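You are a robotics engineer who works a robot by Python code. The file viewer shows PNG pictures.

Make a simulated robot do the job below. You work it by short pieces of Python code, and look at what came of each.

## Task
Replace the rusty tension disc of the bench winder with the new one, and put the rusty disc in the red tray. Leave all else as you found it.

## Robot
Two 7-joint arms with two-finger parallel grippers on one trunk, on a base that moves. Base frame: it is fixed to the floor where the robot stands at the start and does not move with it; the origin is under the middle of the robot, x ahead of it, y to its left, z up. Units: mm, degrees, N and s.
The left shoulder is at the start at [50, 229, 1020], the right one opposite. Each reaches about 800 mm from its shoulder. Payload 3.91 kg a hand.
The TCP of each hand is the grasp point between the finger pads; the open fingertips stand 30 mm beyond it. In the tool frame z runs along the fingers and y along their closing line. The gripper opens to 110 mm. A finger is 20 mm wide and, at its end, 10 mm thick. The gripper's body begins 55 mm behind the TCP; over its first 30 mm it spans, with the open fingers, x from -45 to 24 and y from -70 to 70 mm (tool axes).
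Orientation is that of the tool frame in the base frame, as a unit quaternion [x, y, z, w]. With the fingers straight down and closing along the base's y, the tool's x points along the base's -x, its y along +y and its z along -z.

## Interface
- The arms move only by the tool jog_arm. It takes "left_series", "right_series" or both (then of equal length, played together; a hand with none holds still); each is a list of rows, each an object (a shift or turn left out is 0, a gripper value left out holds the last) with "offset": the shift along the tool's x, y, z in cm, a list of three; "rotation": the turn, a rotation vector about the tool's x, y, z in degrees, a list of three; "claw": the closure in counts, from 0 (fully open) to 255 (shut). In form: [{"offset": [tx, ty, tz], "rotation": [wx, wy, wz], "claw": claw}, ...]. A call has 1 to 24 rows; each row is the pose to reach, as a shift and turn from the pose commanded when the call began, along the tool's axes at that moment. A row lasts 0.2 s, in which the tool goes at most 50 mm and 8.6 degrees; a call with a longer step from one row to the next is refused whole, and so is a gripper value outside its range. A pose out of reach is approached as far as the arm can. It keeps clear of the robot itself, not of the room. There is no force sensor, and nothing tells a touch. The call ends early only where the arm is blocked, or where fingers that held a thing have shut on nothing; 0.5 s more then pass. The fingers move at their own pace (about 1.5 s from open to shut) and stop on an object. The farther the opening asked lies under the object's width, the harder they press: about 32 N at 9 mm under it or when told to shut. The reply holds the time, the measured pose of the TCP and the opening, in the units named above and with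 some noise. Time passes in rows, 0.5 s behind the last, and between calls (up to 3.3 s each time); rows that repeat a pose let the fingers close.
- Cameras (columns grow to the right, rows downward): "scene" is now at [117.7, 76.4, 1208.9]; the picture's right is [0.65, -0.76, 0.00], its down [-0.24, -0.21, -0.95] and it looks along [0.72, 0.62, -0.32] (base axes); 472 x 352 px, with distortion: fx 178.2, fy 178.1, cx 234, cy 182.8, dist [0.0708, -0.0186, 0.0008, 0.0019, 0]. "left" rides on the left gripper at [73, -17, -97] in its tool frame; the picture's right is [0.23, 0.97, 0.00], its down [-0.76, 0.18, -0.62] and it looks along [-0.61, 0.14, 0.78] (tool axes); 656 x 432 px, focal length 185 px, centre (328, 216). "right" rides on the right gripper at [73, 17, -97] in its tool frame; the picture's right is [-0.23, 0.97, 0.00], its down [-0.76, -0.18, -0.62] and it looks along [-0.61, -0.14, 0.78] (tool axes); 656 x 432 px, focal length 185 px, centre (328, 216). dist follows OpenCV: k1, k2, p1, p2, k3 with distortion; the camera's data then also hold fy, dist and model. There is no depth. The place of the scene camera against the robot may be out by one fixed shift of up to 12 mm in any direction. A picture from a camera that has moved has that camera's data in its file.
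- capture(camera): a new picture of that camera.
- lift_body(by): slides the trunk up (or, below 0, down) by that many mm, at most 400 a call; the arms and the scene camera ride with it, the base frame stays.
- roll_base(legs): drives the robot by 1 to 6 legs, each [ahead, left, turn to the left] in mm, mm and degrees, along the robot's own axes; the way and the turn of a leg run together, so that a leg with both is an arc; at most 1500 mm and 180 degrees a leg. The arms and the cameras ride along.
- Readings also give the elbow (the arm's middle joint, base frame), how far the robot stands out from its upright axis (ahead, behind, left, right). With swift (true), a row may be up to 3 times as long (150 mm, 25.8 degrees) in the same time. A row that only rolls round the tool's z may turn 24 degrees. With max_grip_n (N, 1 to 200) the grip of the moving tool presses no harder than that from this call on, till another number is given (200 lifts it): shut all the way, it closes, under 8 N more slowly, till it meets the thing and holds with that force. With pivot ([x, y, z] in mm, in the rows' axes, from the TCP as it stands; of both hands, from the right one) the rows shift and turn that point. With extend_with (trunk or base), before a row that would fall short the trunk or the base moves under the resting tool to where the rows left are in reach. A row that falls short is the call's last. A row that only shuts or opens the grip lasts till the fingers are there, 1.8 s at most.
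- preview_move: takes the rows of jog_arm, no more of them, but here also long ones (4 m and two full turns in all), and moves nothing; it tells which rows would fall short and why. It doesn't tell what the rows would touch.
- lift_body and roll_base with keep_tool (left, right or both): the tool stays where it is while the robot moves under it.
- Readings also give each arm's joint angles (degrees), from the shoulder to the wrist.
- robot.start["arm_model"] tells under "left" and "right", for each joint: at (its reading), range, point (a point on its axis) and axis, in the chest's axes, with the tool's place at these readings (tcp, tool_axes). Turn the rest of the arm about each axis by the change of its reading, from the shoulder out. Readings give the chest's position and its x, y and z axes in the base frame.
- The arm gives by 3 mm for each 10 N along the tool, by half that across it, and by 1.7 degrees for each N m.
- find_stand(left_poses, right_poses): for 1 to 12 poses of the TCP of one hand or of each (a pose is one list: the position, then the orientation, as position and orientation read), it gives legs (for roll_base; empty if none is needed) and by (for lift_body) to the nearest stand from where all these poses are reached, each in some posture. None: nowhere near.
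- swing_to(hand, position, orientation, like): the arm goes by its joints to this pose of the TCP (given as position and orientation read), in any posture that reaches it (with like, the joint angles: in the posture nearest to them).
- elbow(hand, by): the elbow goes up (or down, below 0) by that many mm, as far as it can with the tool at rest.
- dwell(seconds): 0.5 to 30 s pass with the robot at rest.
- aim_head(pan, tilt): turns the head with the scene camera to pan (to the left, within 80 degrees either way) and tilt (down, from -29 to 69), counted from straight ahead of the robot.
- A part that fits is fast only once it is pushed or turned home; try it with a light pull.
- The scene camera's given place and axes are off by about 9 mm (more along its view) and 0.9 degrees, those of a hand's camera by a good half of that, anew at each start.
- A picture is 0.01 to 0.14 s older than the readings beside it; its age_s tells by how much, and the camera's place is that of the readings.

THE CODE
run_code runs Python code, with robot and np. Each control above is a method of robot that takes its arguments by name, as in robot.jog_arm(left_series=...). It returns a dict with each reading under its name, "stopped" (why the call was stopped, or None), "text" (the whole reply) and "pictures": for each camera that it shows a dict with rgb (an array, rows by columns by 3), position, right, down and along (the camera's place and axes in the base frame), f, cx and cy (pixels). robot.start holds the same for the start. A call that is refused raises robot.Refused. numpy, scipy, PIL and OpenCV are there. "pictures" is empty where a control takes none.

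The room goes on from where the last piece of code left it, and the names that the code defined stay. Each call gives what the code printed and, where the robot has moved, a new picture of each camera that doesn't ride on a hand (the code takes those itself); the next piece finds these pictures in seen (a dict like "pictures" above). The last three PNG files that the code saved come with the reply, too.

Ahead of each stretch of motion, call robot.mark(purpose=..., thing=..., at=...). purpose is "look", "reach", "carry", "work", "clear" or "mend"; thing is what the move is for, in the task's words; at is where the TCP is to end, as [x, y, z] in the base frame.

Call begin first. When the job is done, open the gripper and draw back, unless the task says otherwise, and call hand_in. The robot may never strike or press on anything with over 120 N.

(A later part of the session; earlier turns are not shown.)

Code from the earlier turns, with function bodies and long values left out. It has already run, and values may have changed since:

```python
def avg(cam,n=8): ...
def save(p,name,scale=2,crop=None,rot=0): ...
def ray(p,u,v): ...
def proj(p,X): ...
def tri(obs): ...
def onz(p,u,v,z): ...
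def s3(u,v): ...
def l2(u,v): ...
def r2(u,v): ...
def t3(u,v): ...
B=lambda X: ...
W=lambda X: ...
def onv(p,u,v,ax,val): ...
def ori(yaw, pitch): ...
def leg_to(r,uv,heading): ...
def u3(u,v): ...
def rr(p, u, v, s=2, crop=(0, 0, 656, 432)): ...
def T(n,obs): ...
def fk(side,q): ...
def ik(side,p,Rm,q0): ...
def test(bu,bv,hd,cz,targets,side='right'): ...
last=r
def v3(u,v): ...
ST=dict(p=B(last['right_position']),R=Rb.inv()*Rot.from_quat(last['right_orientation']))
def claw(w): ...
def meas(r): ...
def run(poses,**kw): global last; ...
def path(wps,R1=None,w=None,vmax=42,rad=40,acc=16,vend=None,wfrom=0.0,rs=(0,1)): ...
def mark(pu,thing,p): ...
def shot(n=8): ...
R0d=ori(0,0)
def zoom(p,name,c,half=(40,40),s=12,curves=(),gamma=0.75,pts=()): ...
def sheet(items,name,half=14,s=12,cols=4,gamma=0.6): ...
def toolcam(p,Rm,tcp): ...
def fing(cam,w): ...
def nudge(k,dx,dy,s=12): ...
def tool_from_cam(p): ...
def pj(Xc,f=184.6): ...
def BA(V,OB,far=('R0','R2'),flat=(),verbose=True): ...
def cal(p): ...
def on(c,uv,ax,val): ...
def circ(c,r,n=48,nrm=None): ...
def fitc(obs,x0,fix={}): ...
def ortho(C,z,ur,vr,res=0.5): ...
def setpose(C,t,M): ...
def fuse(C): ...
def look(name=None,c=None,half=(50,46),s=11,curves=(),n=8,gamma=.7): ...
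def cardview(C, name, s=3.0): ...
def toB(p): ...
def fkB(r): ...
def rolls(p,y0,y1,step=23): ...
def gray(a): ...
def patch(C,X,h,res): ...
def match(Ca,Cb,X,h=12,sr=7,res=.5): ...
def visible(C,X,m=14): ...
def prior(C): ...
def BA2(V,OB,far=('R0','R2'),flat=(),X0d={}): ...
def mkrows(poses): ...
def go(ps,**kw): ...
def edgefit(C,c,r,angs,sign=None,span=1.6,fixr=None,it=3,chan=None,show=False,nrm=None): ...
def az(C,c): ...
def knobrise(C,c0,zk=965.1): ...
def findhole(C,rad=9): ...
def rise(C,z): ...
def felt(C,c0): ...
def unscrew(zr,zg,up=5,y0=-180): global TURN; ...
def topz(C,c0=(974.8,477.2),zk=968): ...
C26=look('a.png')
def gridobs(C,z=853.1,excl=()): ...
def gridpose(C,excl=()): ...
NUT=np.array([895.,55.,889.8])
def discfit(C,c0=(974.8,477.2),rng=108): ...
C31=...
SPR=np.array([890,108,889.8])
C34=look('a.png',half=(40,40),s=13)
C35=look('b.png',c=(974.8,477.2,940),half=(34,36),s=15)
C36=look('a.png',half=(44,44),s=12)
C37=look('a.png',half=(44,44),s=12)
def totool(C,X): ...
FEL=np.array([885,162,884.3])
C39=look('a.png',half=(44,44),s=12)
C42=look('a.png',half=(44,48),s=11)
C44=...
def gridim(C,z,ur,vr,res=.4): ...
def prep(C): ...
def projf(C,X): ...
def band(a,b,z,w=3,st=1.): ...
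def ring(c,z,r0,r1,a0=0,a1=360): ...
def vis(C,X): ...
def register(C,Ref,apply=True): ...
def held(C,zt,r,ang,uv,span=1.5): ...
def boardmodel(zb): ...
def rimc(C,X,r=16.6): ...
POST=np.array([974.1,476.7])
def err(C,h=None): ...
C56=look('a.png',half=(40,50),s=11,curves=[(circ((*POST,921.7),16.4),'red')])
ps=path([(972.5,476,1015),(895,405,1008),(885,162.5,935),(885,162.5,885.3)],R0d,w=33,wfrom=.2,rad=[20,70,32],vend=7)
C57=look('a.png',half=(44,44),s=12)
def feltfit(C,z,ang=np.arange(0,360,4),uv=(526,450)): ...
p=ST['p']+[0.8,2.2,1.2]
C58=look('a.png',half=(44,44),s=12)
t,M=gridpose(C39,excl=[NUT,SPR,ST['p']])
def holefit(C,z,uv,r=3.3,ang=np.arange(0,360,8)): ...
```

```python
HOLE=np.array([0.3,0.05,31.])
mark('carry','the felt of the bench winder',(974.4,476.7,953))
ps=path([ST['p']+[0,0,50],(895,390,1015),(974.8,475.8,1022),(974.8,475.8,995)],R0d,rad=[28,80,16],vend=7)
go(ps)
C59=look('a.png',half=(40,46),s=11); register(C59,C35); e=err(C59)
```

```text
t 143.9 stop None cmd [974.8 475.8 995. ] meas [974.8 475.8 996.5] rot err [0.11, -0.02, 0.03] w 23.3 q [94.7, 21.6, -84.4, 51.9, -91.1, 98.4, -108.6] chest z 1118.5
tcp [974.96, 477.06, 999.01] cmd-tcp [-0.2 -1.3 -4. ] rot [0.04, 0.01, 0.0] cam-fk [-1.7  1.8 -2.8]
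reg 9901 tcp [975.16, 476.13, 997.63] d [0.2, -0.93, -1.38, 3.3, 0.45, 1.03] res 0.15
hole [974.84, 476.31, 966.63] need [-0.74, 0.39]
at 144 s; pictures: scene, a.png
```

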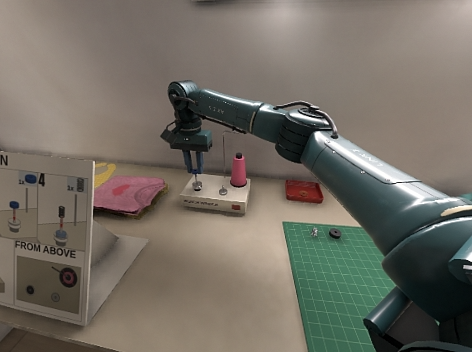

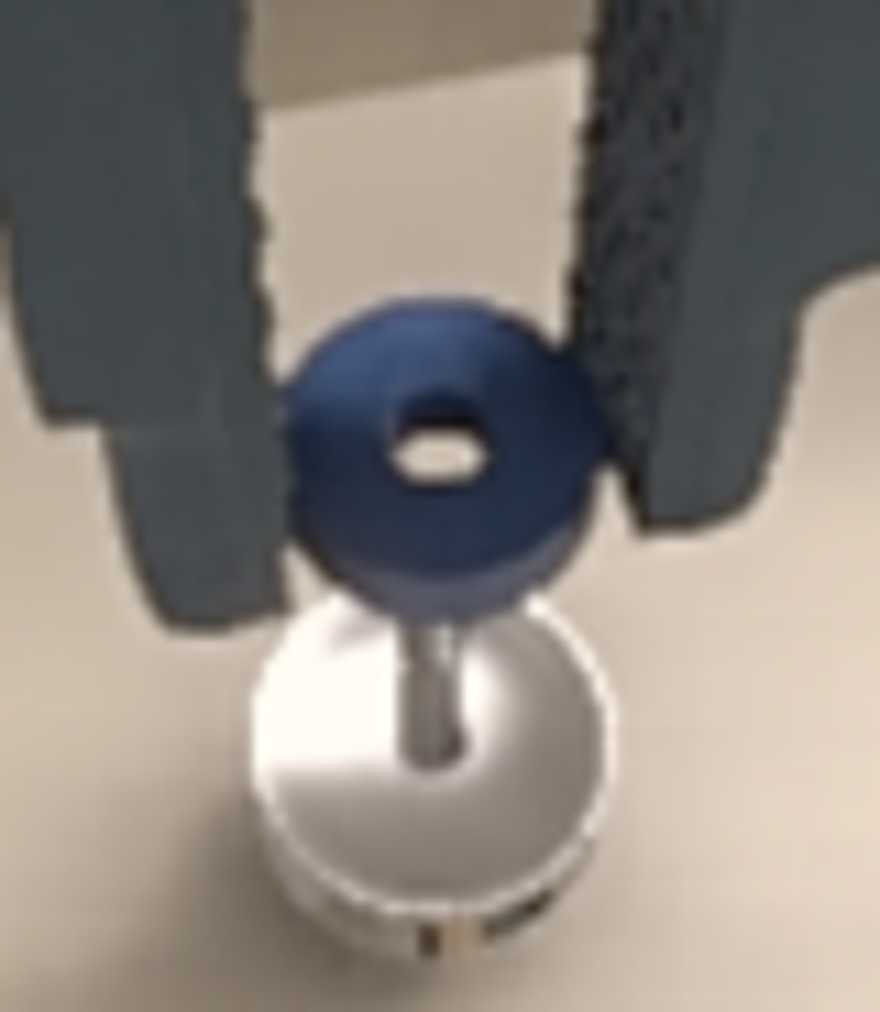

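```python
p=ST['p']+[-0.3,0.4,0]
go([(p-[0,0,d],R0d,None) for d in (2,5,8,11,13)])
C60=look('a.png',half=(40,46),s=11); register(C60,C35); e=err(C60)
```

```text
t 145.4 stop None cmd [974.5 476.2 982. ] meas [974.  476.2 982. ] rot err [0.06, -0.36, 0.03] w 23.3 q [93.3, 22.3, -84.7, 53.7, -91.7, 96.9, -107.7] chest z 1118.5
tcp [973.43, 476.57, 984.41] cmd-tcp [ 1.1 -0.4 -2.4] rot [0.04, -0.28, 0.08] cam-fk [-1.1  0.3 -2.8]
reg 9850 tcp [973.54, 476.4, 982.45] d [0.11, -0.17, -1.96, 0.86, -0.46, 0.33] res 0.19
hole [973.4, 476.49, 951.44] need [0.7, 0.21]
at 145 s; pictures: scene, a.png
```

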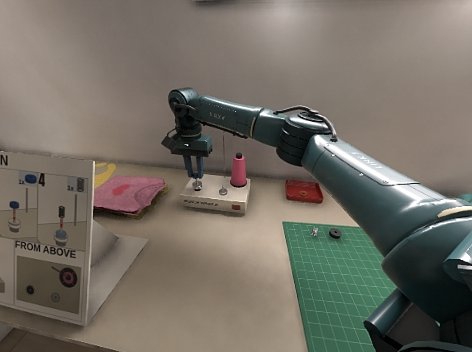

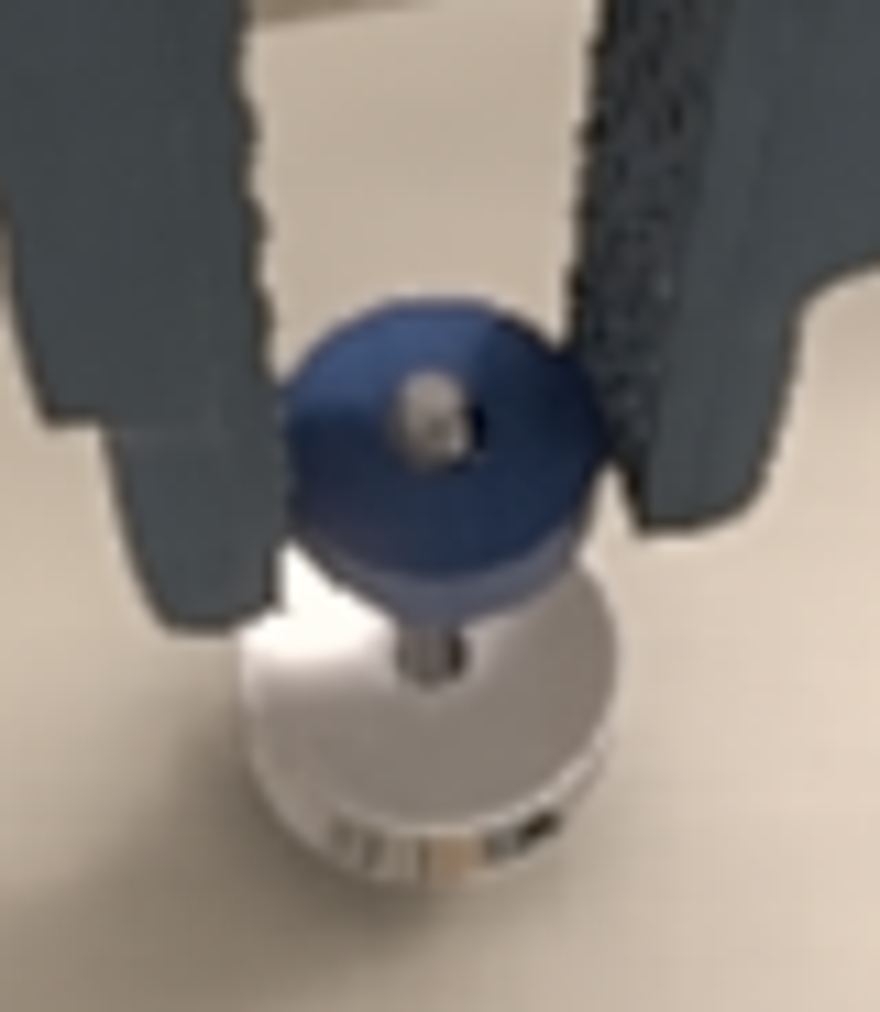

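```python
p=np.array([975.1,476.1,951.2])
go(path([p],vmax=11,acc=6,vend=4))
C61=look(); register(C61,C37)
mark('clear','the felt of the bench winder',(975,476,1010))
go([(p,R0d,31)])
C62=look('a.png',half=(44,44),s=12); register(C62,C36)
print(edgefit(C62,(*POST,928.5),12.2,np.arange(15,325,4),chan=[1,0,-1],span=1.5).tolist(),edgefit(C36,(*POST,928.5),12.2,np.arange(15,325,4),chan=[1,0,-1],span=1.5).tolist())
```

```text
t 147.1 stop None cmd [975.1 476.1 951.2] meas [973.4 477.2 952.3] rot err [-0.02, -0.11, 0.03] w 23.3 q [90.5, 22.6, -85.5, 53.9, -92.5, 94.0, -107.9] chest z 1118.5
tcp [975.11, 476.34, 953.62] cmd-tcp [-0.  -0.2 -2.4] rot [0.01, -0.09, 0.09] cam-fk [-1.   0.1 -3.2]
reg 9422 tcp [974.64, 476.0, 952.07] d [-0.46, -0.34, -1.55, 0.26, 1.88, 1.2] res 0.15
t 147.9 stop None cmd [975.1 476.1 951.2] meas [973.5 477.6 952.1] rot err [-0.02, -0.11, 0.03] w 31.4 q [90.4, 22.4, -85.5, 53.7, -92.5, 94.0, -108.0] chest z 1118.5
tcp [974.73, 477.01, 952.91] cmd-tcp [ 0.4 -0.9 -1.7] rot [-0.05, -0.01, 0.17] cam-fk [-0.3 -0.3 -2.4]
reg 9270 tcp [974.76, 476.48, 951.83] d [0.03, -0.53, -1.08, 1.13, 1.45, 0.27] res 0.16
[973.61, 476.11, 928.5, 11.51, 0.21] [973.67, 477.47, 928.5, 12.0, 0.11]
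at 148 s; pictures: scene, a.png
```

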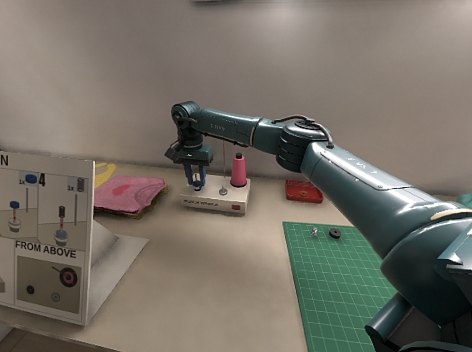

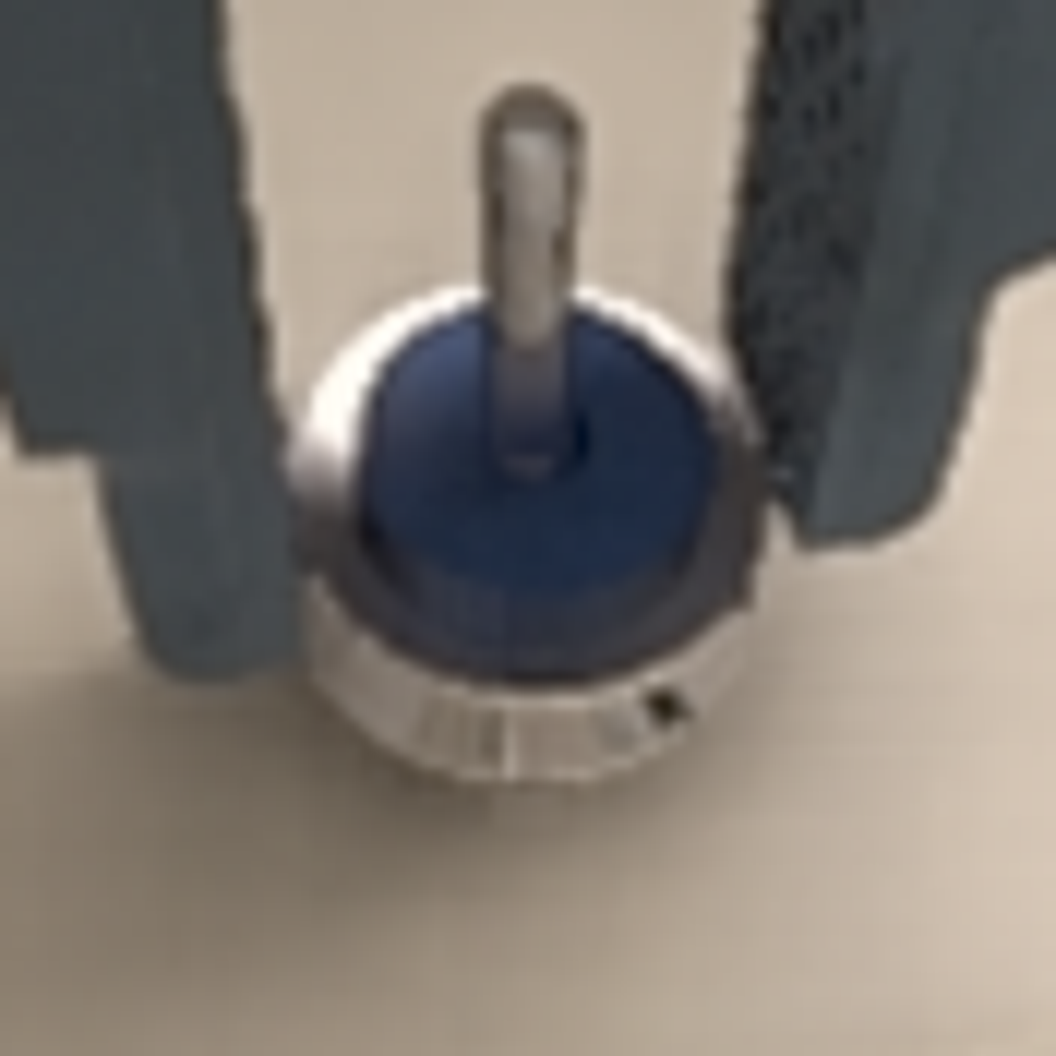

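```python
mark('reach','the spring of the bench winder',SPR)
ps=path([(975,476,1015),(897,405,1008),(890.5,109,950),(890.5,109,891)],R0d,w=27,wfrom=.2,rad=[20,70,30],vend=7)
go(ps)
C63=look('a.png',half=(40,40),s=13); t,M=gridpose(C63,excl=[NUT,ST['p']]); setpose(C63,t,M)
t,M=gridpose(C34,excl=[NUT,ST['p']]); setpose(C34,t,M)
print(on(C34,C34['z'](517,335),2,873.5))
```

```text
t 151.7 stop None cmd [890.5 109.  891. ] meas [892.1 108.6 888.9] rot err [-0.02, -0.11, 0.03] w 27.3 q [78.2, 96.3, -87.2, 124.6, -94.1, 81.8, -110.5] chest z 1118.6
tcp [891.92, 108.78, 890.16] cmd-tcp [-1.4  0.2  0.8] rot [0.06, -0.04, 0.07] cam-fk [-0.9 -0.5 -0.9]
67 tcp by grid [893.22, 108.25, 889.0] d [ 1.3 -0.5 -1.2] [0.05, -0.0, -0.01] med px 0.09168453482520533
68 tcp by grid [891.38, 107.78, 888.99] d [ 0.9 -1.1 -1.4] [0.07, 0.08, -0.04] med px 0.08874876177773672
[891.8 107.8 873.5]
at 152 s; pictures: scene, a.png
```

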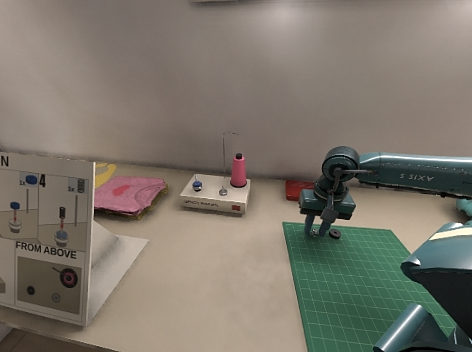

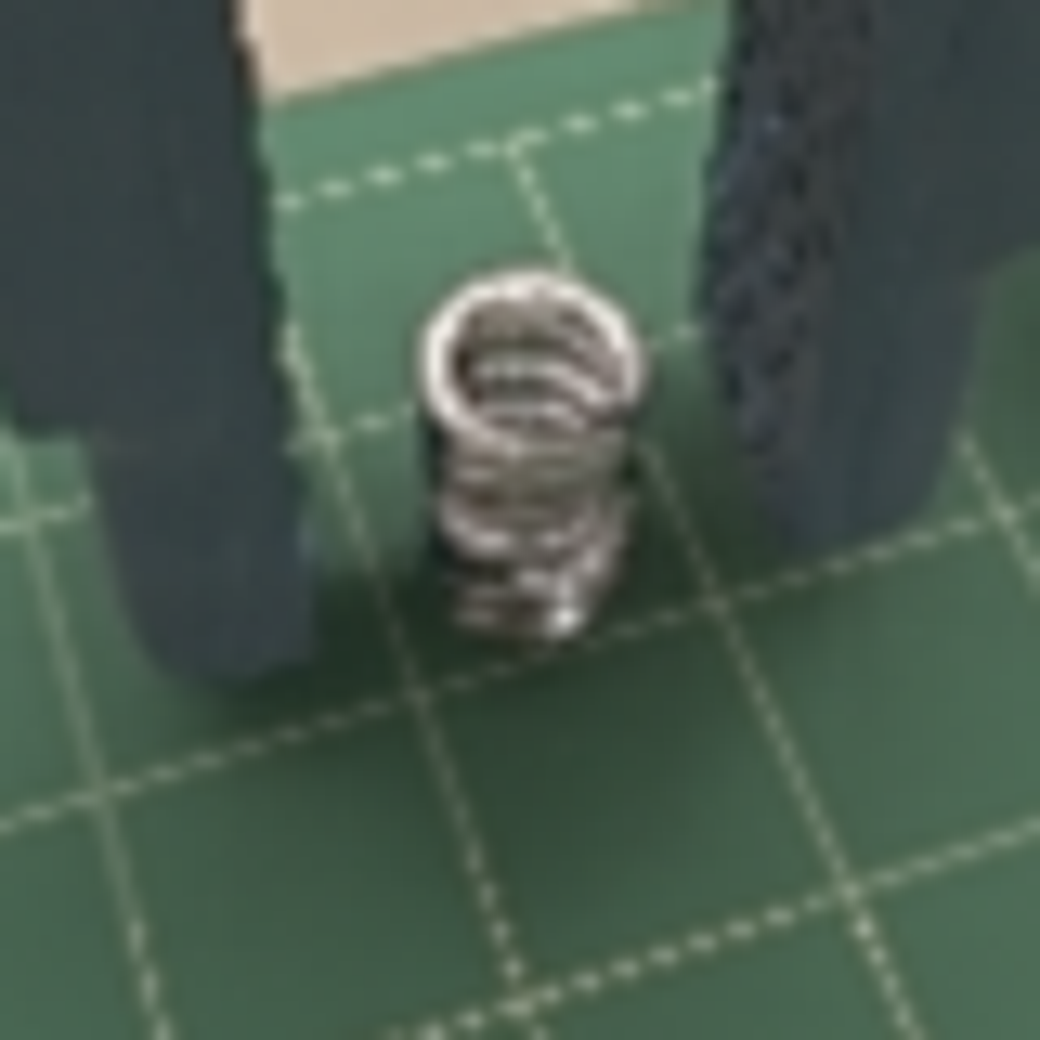

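```python
s_=on(C63,C63['z'](532,360),2,873.5); print(s_)
p=ST['p']+[-1.6,-0.5,0.8]
go([(p,R0d,None),(p,R0d,0)],max_grip_n=10)
C64=look('a.png',half=(40,40),s=13); t,M=gridpose(C64,excl=[NUT,ST['p']]); setpose(C64,t,M); print(totool(C64,s_))
```

```text
[891.8 107.8 873.5]
t 153.2 stop None cmd [888.9 108.5 891.8] meas [890.3 109.1 889.6] rot err [0.0, 0.0, 0.03] w 13.0 q [78.2, 96.4, -87.1, 124.9, -94.1, 81.9, -110.4] chest z 1118.6
tcp [890.51, 108.68, 891.04] cmd-tcp [-1.6 -0.2  0.8] rot [0.04, -0.09, 0.14] cam-fk [-1.3 -1.3 -0.1]
68 tcp by grid [892.18, 108.19, 889.51] d [ 1.7 -0.5 -1.5] [0.09, 0.01, -0.08] med px 0.08337949199581374
[ 0.4 -0.4 16. ]
at 153 s; pictures: scene, a.png
```

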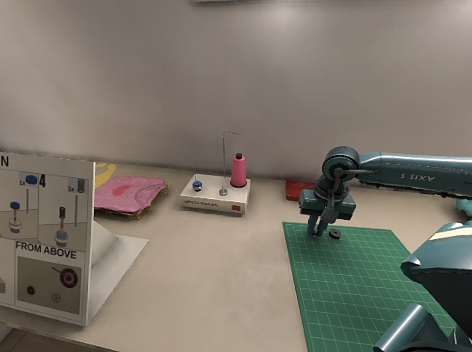

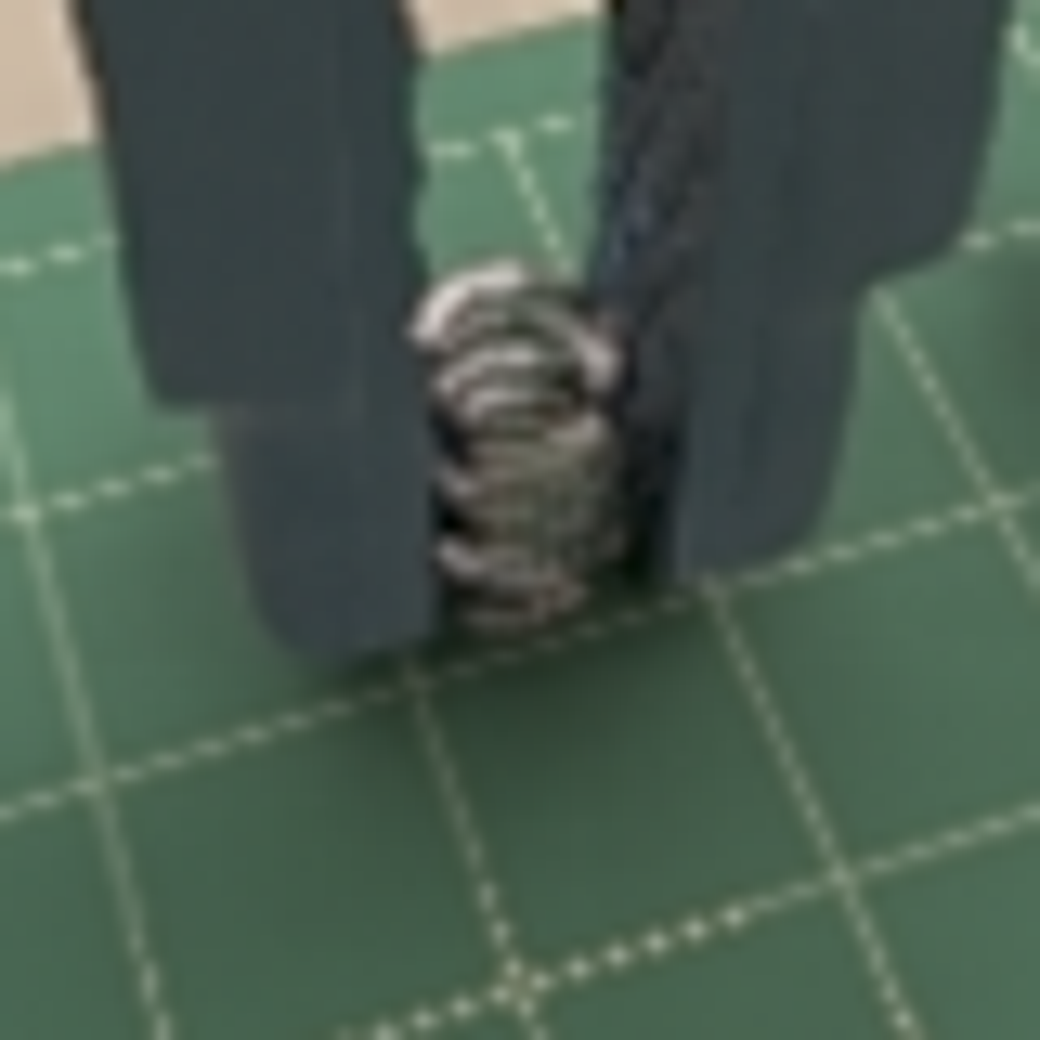

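```python
HOLE=np.array([0.4,0,36.8])
mark('carry','the spring of the bench winder',(974.5,476.7,965))
ps=path([ST['p']+[0,0,55],(895,390,1020),(975.1,476.1,1027),(975.1,476.1,1001)],R0d,rad=[28,80,16],vend=7)
go(ps)
C65=look('a.png',half=(40,46),s=11); register(C65,C44); e=err(C65)
```

```text
t 156.8 stop None cmd [ 975.1  476.1 1001. ] meas [973.4 476.2 999.9] rot err [-0.02, -0.11, 0.03] w 13.0 q [94.5, 21.7, -83.5, 52.3, -91.8, 98.9, -108.4] chest z 1118.7
tcp [974.33, 476.51, 1001.83] cmd-tcp [ 0.8 -0.4 -0.8] rot [0.04, -0.14, 0.06] cam-fk [-0.9  0.7 -0.3]
reg 9950 tcp [974.26, 476.43, 1001.19] d [-0.08, -0.09, -0.64, -0.5, -1.33, 1.9] res 0.16
hole [973.99, 476.43, 964.39] need [0.11, 0.27]
at 157 s; pictures: scene, a.png
```

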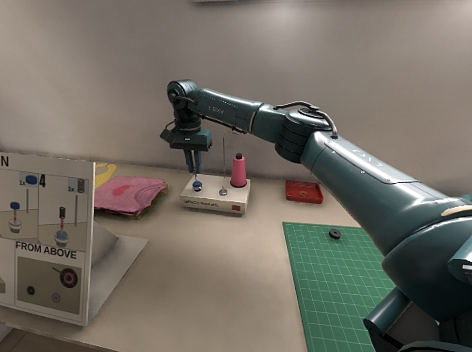

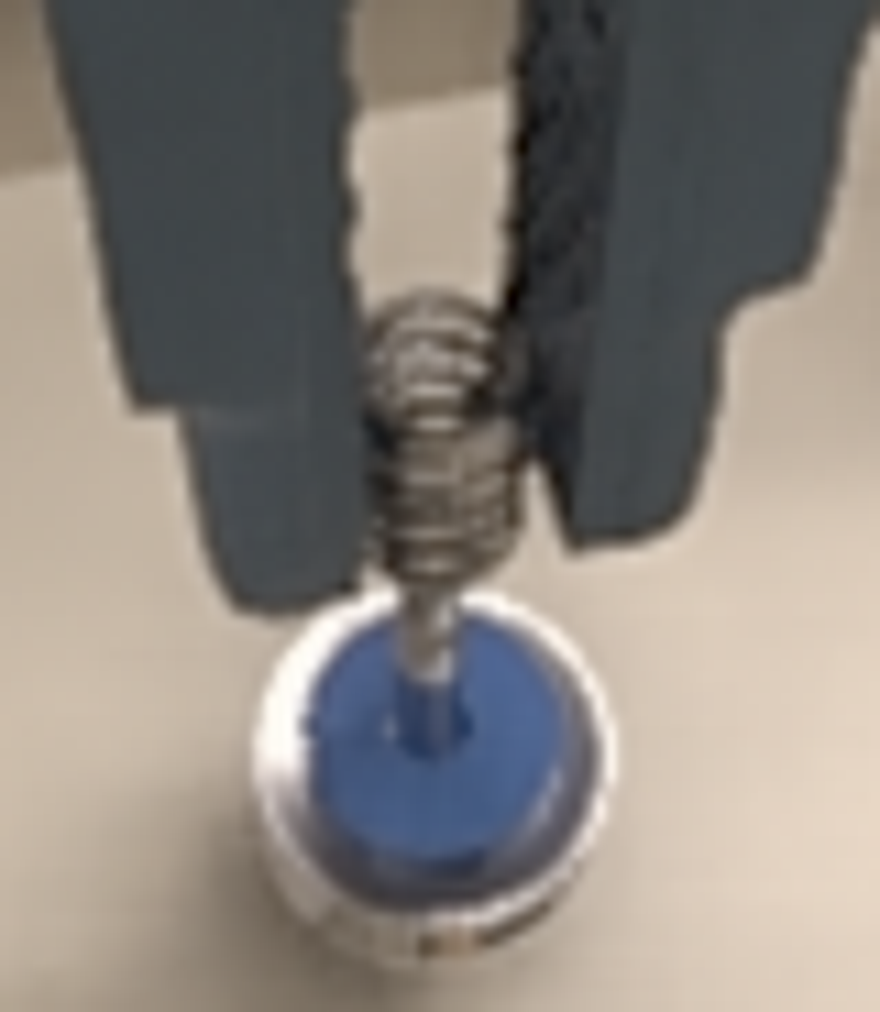

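```python
p=np.array([975.3,476.3,964.6])
go(path([p],vmax=9,acc=3,vend=4))
C66=look('a.png',half=(40,40),s=13); register(C66,C31); e=err(C66)
```

```text
t 158.5 stop None cmd [975.3 476.3 964.6] meas [974.7 476.7 965. ] rot err [0.11, -0.02, 0.03] w 13.0 q [91.1, 22.3, -84.4, 53.6, -92.9, 95.4, -108.0] chest z 1118.7
tcp [974.6, 477.12, 965.48] cmd-tcp [ 0.7 -0.8 -0.9] rot [-0.02, -0.13, 0.15] cam-fk [-1.1  0.5  0.4]
reg 9780 tcp [975.03, 476.69, 965.04] d [0.43, -0.43, -0.45, 1.24, 1.4, 0.8] res 0.13
hole [974.66, 476.72, 928.24] need [-0.56, -0.02]
at 159 s; pictures: scene, a.png
```

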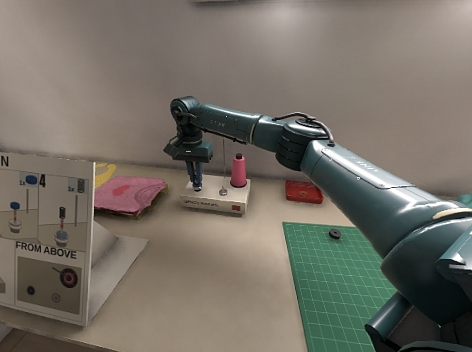

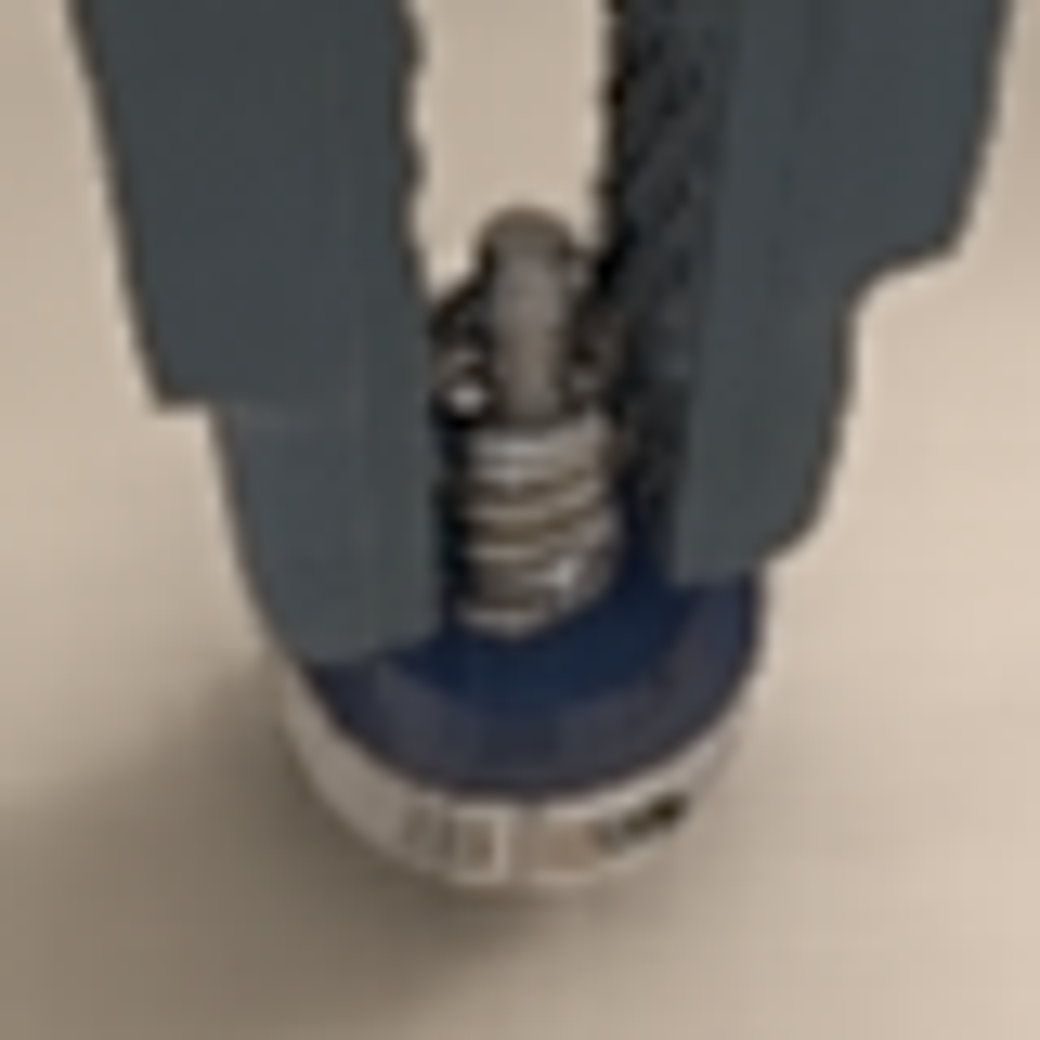

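```python
mark('clear','the spring of the bench winder',(975,476,1010))
go([(ST['p'].copy(),R0d,24)])
C67=look('b.png',half=(40,40),s=13)
mark('reach','the thumb nut of the bench winder',(895,55,889))
ps=path([(975,476,1015),(897,405,1008),(894.8,55,945),(894.8,55,889.8)],R0d,w=38,wfrom=.1,rad=[20,70,30],vend=7)
go(ps)
C68=look('a.png'); t,M=gridpose(C68,excl=[ST['p']]); setpose(C68,t,M)
t,M=gridpose(C26,excl=[NUT]); setpose(C26,t,M)
holefit(C26,868.1,(543,395),2.8)
h=findhole(C68); e=edgefit(C68,on(C68,h,2,868.1),2.8,np.arange(0,360,8),chan=[1,1,1],span=1.6,it=5); print(e.tolist(),totool(C68,e[:3]))
```

```text
t 159.1 stop None cmd [975.3 476.3 964.6] meas [974.7 476.7 964.9] rot err [-0.02, -0.11, 0.03] w 24.0 q [91.1, 22.3, -84.4, 53.6, -92.9, 95.4, -108.0] chest z 1118.6
tcp [974.61, 477.12, 965.45] cmd-tcp [ 0.7 -0.8 -0.8] rot [-0.02, -0.13, 0.15] cam-fk [-1.1  0.5  0.4]
t 163.1 stop None cmd [894.8  55.  889.8] meas [896.3  56.7 889.7] rot err [0.0, 0.0, 0.03] w 37.9 q [80.9, 105.2, -91.0, 123.8, -93.6, 80.5, -120.3] chest z 1120.2
tcp [895.77, 56.19, 889.87] cmd-tcp [-1.  -1.2 -0.1] rot [-0.02, -0.1, 0.12] cam-fk [-0.9 -0.5  1.8]
61 tcp by grid [897.08, 55.45, 888.99] d [ 1.3 -0.7 -0.9] [0.06, -0.0, -0.05] med px 0.06853133484669627
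62 tcp by grid [896.61, 54.41, 889.59] d [ 0.7 -0.5 -0.9] [0.03, 0.09, 0.03] med px 0.0708365717248256
hole [897.36, 54.59, 868.1, 2.9, 0.0] tool [-0.7, 0.2, 21.49]
[897.4, 54.55, 868.1, 2.95, 0.01] [-0.3 -0.9 20.9]
at 163 s; pictures: scene, b.png, a.png
```

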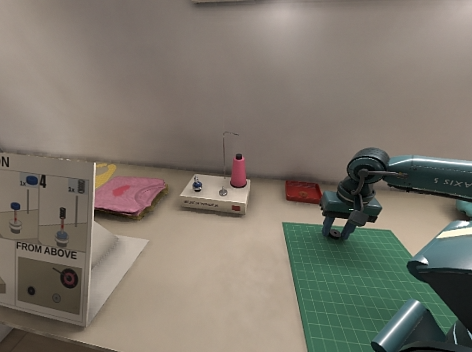

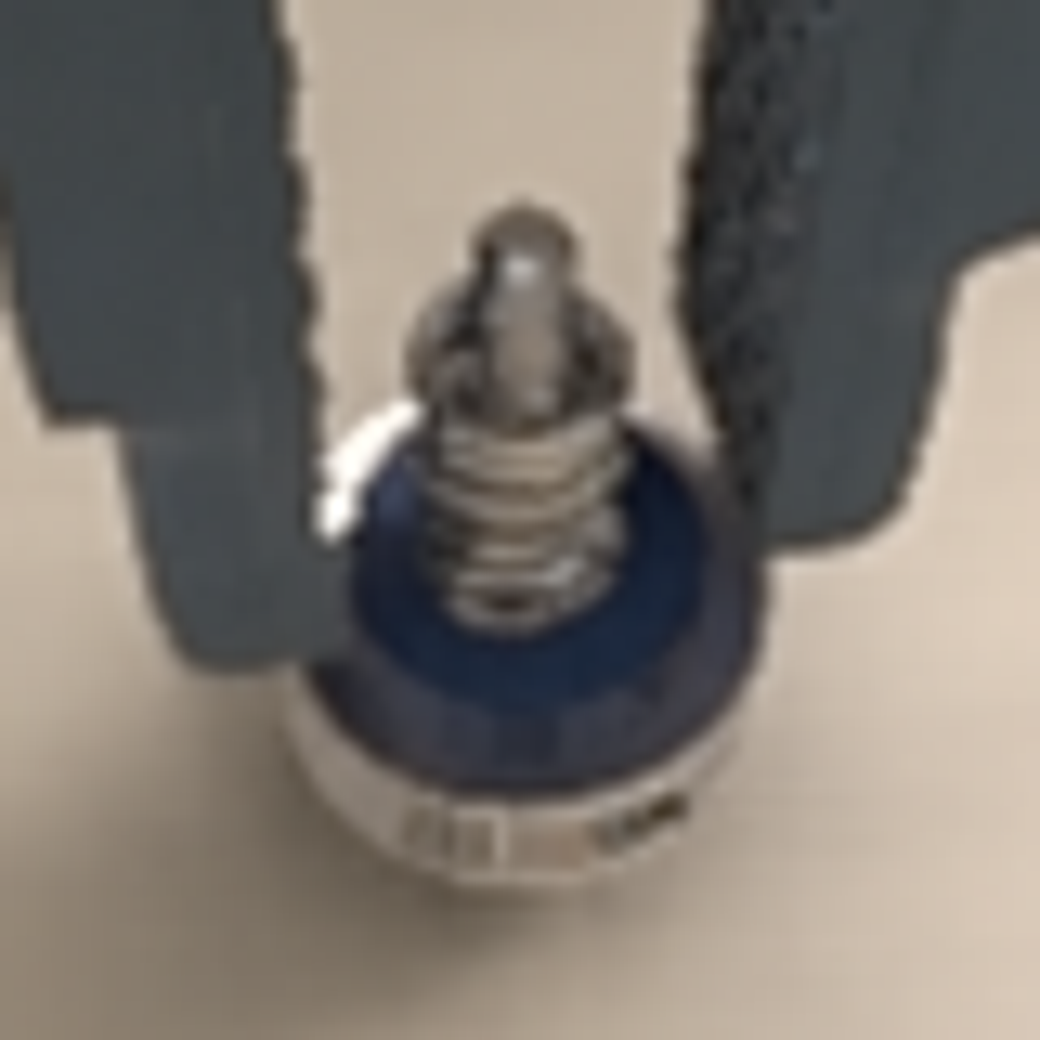

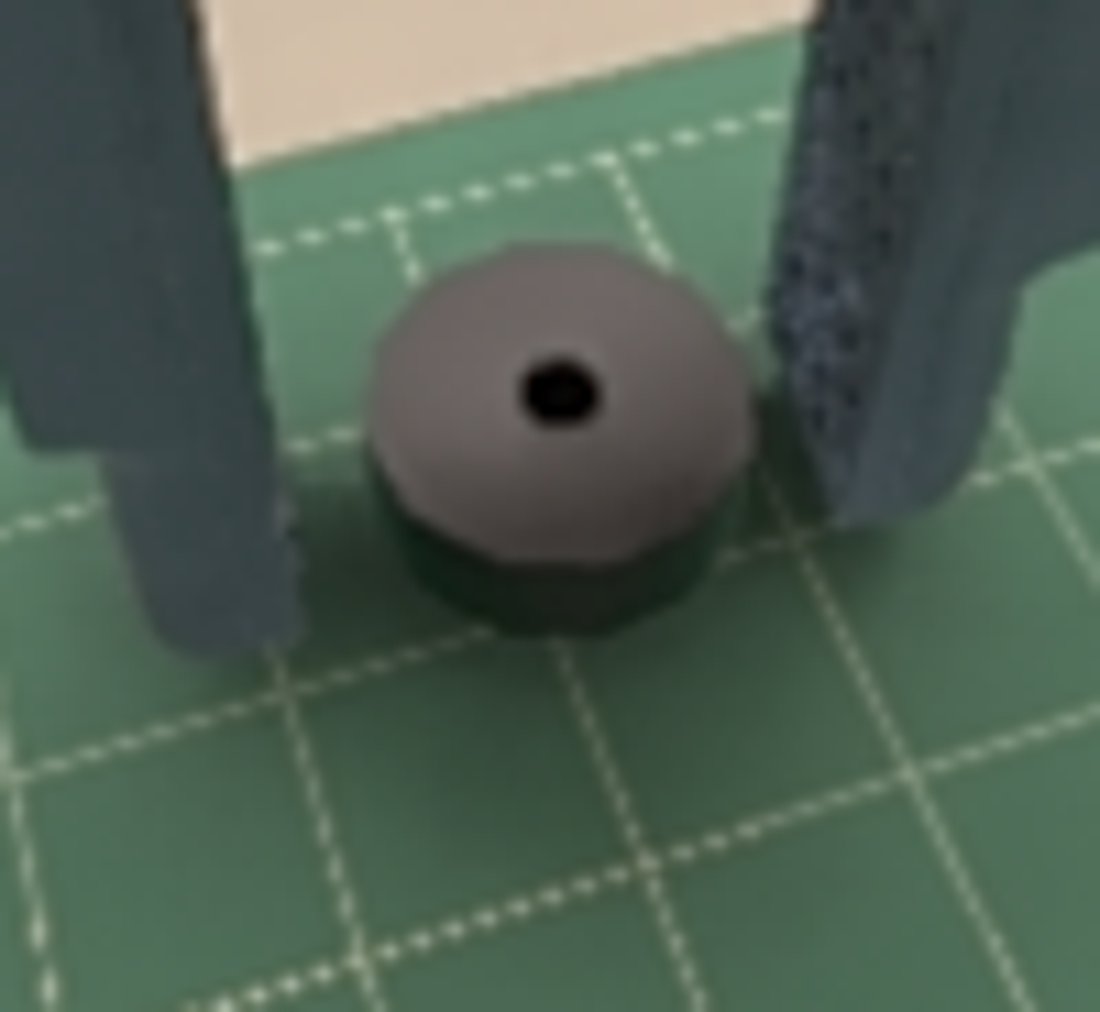

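```python
p=ST['p']+[0.3,-0.9,-0.8]
go([(p,R0d,None),(p,R0d,0)],max_grip_n=25)
C69=look('b.png'); t,M=gridpose(C69,excl=[ST['p']]); setpose(C69,t,M)
e=edgefit(C69,on(C69,findhole(C69),2,868.1),2.8,np.arange(0,360,8),chan=[1,1,1],span=1.6,it=5); hn=totool(C69,e[:3]); print(np.round(hn,2).tolist())
HOLE=np.array([hn[0],hn[1],hn[2]+15])
assert 25.5<last['right_gripper_width']<27.5
mark('carry','the thumb nut of the bench winder',(974.1,476.7,990))
x,y=974.7+hn[0],476.3-hn[1]
ps=path([ST['p']+[0,0,60],(895,390,1020),(x,y,1027),(x,y,1000)],R0d,rad=[28,80,16],vend=7)
go(ps)
C70=look('a.png',half=(40,46),s=11); register(C70,C65); e=err(C70)
```

```text
t 164.1 stop None cmd [895.1  54.1 889. ] meas [896.4  54.3 888.9] rot err [0.0, 0.0, 0.03] w 27.0 q [80.8, 105.3, -91.1, 123.7, -93.7, 80.2, -120.5] chest z 1120.2
tcp [896.11, 55.17, 888.74] cmd-tcp [-1.  -1.1  0.3] rot [-0.01, -0.19, 0.13] cam-fk [-1.5 -1.   0.7]
61 tcp by grid [897.47, 54.49, 887.67] d [ 1.4 -0.7 -1.1] [0.04, 0.11, -0.06] med px 0.06953478142992253
[0.11, 0.21, 19.57]
t 167.9 stop None cmd [ 974.8  476.1 1000. ] meas [976.2 475.  999.8] rot err [0.0, 0.0, 0.03] w 26.9 q [93.7, 21.7, -82.2, 52.3, -93.1, 99.4, -108.6] chest z 1120.5
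tcp [975.28, 475.25, 999.58] cmd-tcp [-0.5  0.8  0.4] rot [-0.11, -0.12, 0.08] cam-fk [-1.  -0.5 -0.8]
reg 9935 tcp [975.12, 475.36, 999.81] d [-0.16, 0.11, 0.23, 1.07, -1.25, 1.45] res 0.12
hole [975.13, 475.54, 965.24] need [-1.03, 1.16]
at 168 s; pictures: scene, b.png, a.png
```

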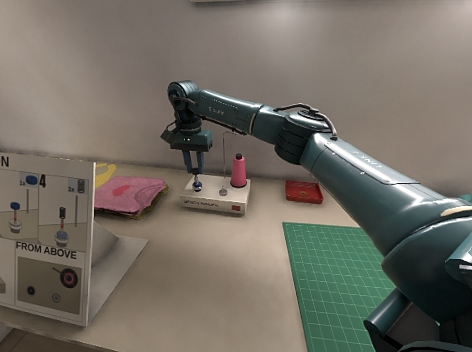

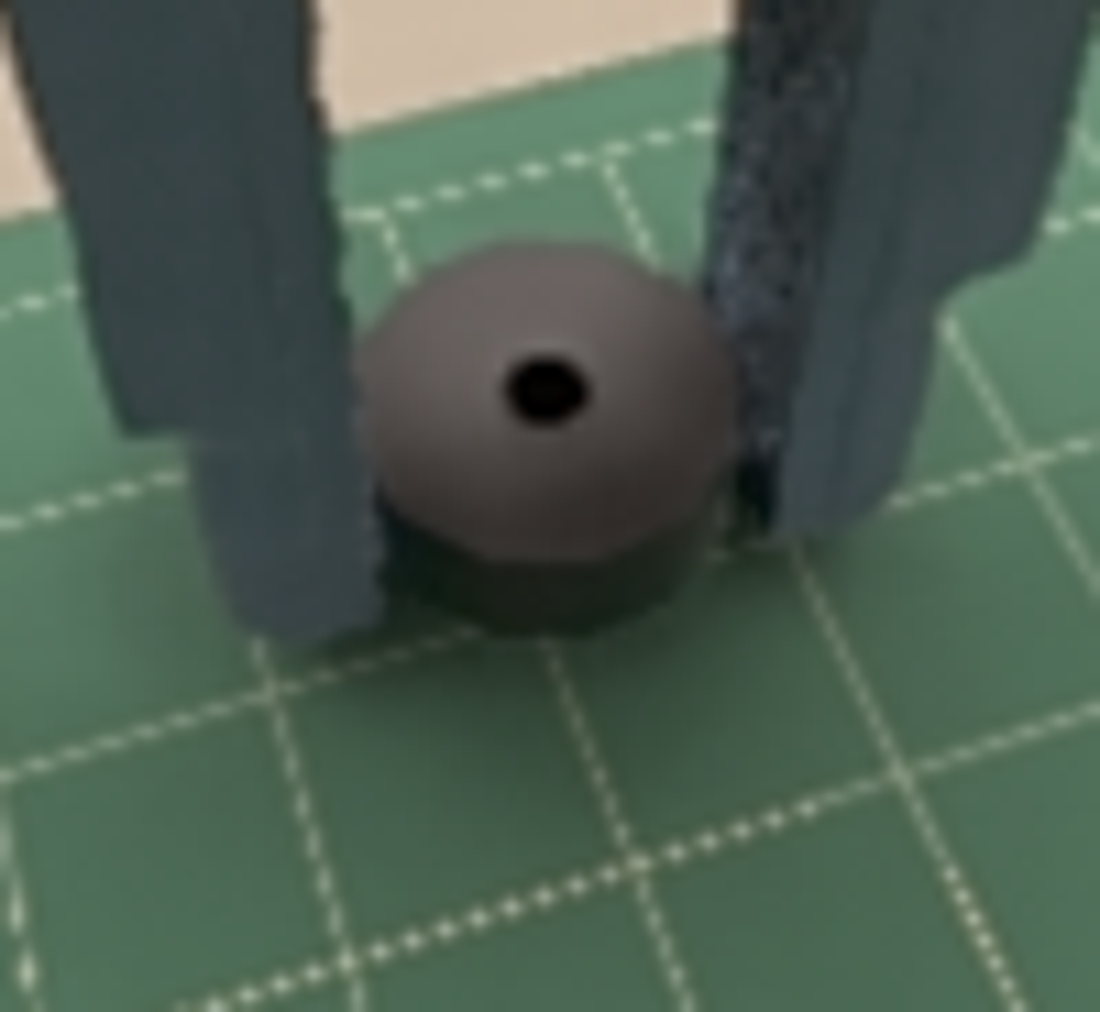

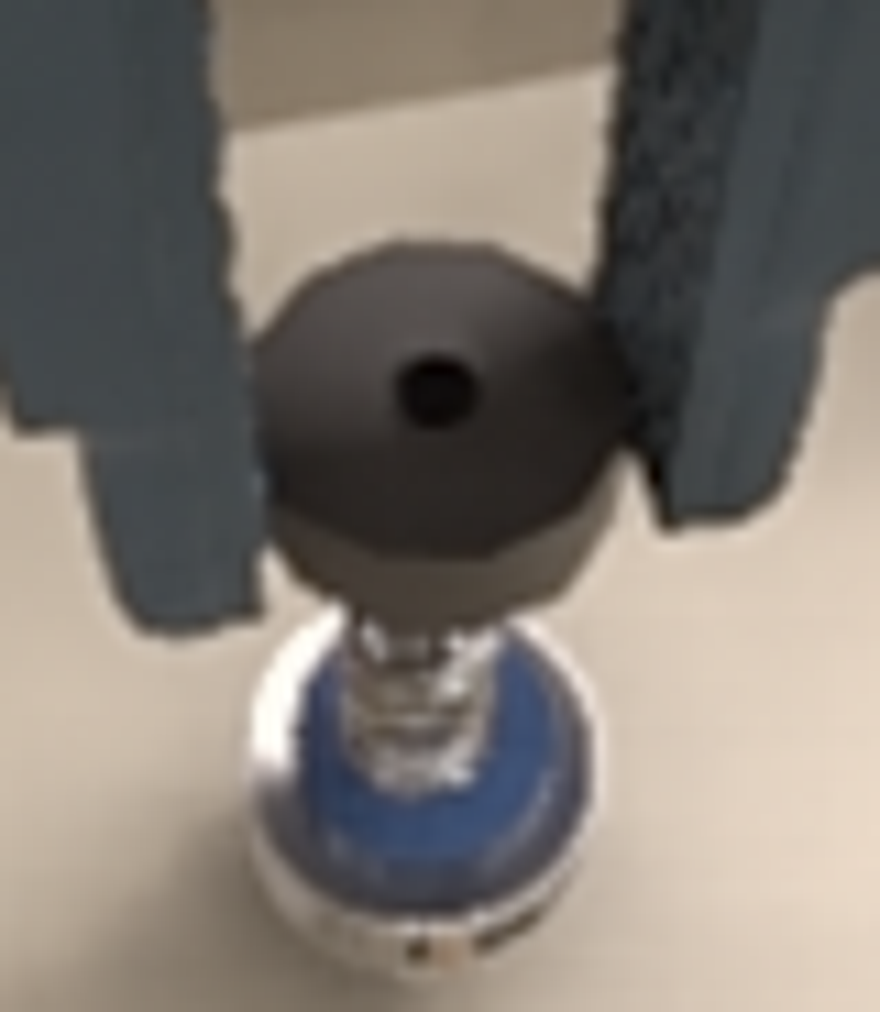

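```python
p=ST['p']+[-0.7,1.1,0]
go([(p-[0,0,1.5],R0d,None),(p-[0,0,3.8],R0d,None)])
C71=look(); register(C71,C35); e=err(C71)
if np.linalg.norm(e)<1.0:
    p=ST['p']+np.r_[e*.8,0]
    go([(np.r_[p[:2],z_],R0d,None) for z_ in (995,993,991,989,987.5)])
    C72=look('a.png',half=(40,46),s=11); register(C72,C60); e=err(C72)
```

```text
t 168.5 stop None cmd [974.1 477.2 996.2] meas [973.3 476.2 996.2] rot err [-0.02, -0.11, 0.14] w 26.9 q [93.4, 21.7, -82.2, 52.7, -93.1, 99.1, -108.2] chest z 1120.5
tcp [973.68, 476.9, 996.67] cmd-tcp [ 0.4  0.3 -0.5] rot [-0.04, -0.08, 0.09] cam-fk [ 0.3  0.7 -0.9]
reg 9917 tcp [973.18, 476.7, 997.01] d [-0.5, -0.21, 0.34, 0.55, -2.38, 1.3] res 0.15
hole [973.2, 476.9, 962.44] need [0.9, -0.2]
t 169.8 stop None cmd [974.8 477.  987.5] meas [975.1 476.7 989.2] rot err [-0.13, -0.1, 0.14] w 26.9 q [92.7, 21.6, -82.4, 52.4, -93.3, 98.5, -108.5] chest z 1120.6
tcp [974.23, 476.93, 989.12] cmd-tcp [ 0.6  0.1 -1.6] rot [-0.19, 0.05, 0.15] cam-fk [-1.2 -0.3 -0.3]
reg 9858 tcp [973.74, 476.86, 989.49] d [-0.49, -0.07, 0.37, 1.49, -1.1, 1.59] res 0.17
hole [973.64, 477.01, 954.93] need [0.46, -0.31]
at 170 s; pictures: scene, a.png
```

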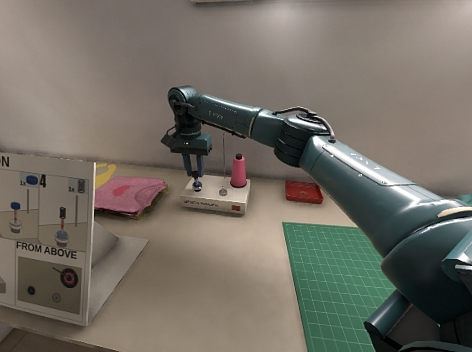

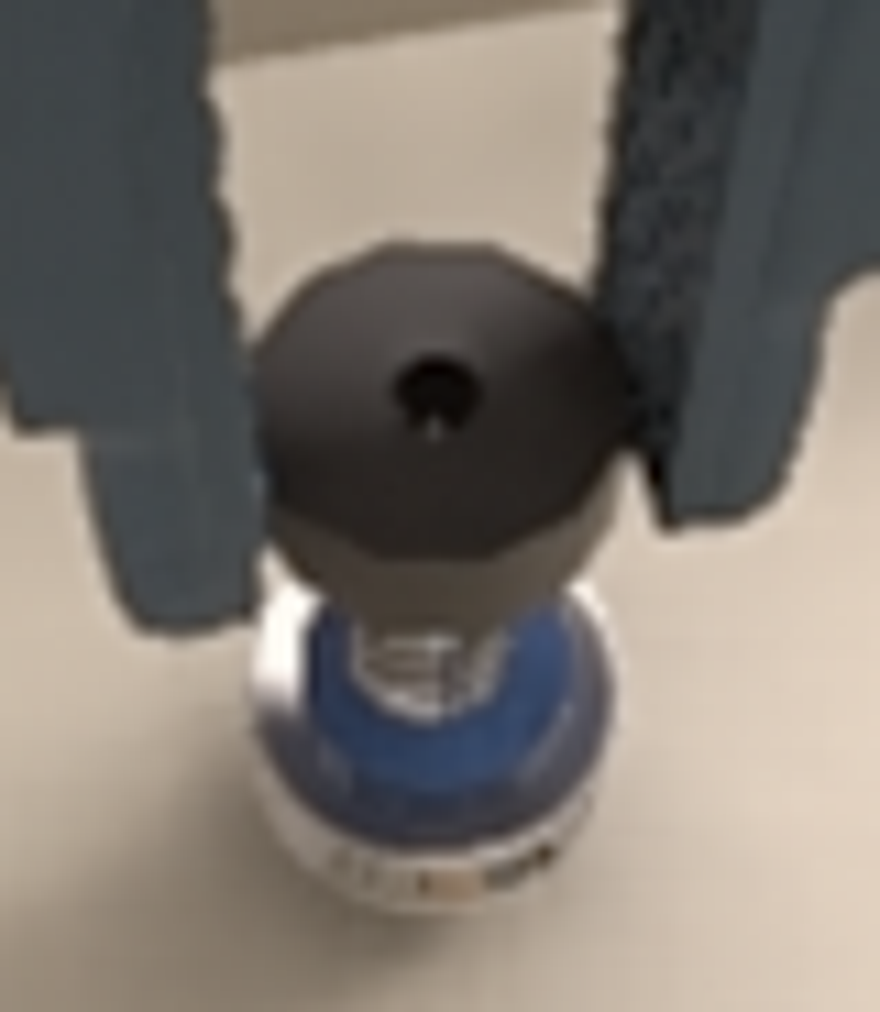

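```python
mark('work','the thumb nut of the bench winder',(974.3,476.8,985))
pd=np.array([975.1,476.7,986.0])
go([(pd,R0d,None)]+rolls(pd,0,-180,20))
C73=look('a.png'); IN=180
go([(pd+[0,0,3.5],ori(-180,0),None),(pd+[0,0,6.5],ori(-180,0),None)])
C74=look('b.png')
```

```text
t 172.6 stop None cmd [975.1 476.7 986. ] meas [975.  476.6 988.7] rot err [0.02, 0.11, 0.26] w 26.9 q [91.5, 21.6, -79.8, 52.6, -95.3, 99.3, 71.5] chest z 1120.5
tcp [973.82, 477.24, 988.86] cmd-tcp [ 1.3 -0.5 -2.9] rot [0.11, 0.17, 0.11] cam-fk [-2.2 -0.1  1. ]
t 173.4 stop None cmd [975.1 476.7 992.5] meas [975.2 476.7 988.8] rot err [-0.04, 0.47, 0.03] w 26.9 q [91.6, 21.4, -79.8, 52.1, -95.1, 99.7, 71.3] chest z 1120.4
tcp [974.41, 477.04, 988.99] cmd-tcp [ 0.7 -0.3  3.5] rot [-0.16, 0.49, 0.08] cam-fk [ 0.1  0.8 -0.7]
at 173 s; pictures: scene, a.png, b.png
```

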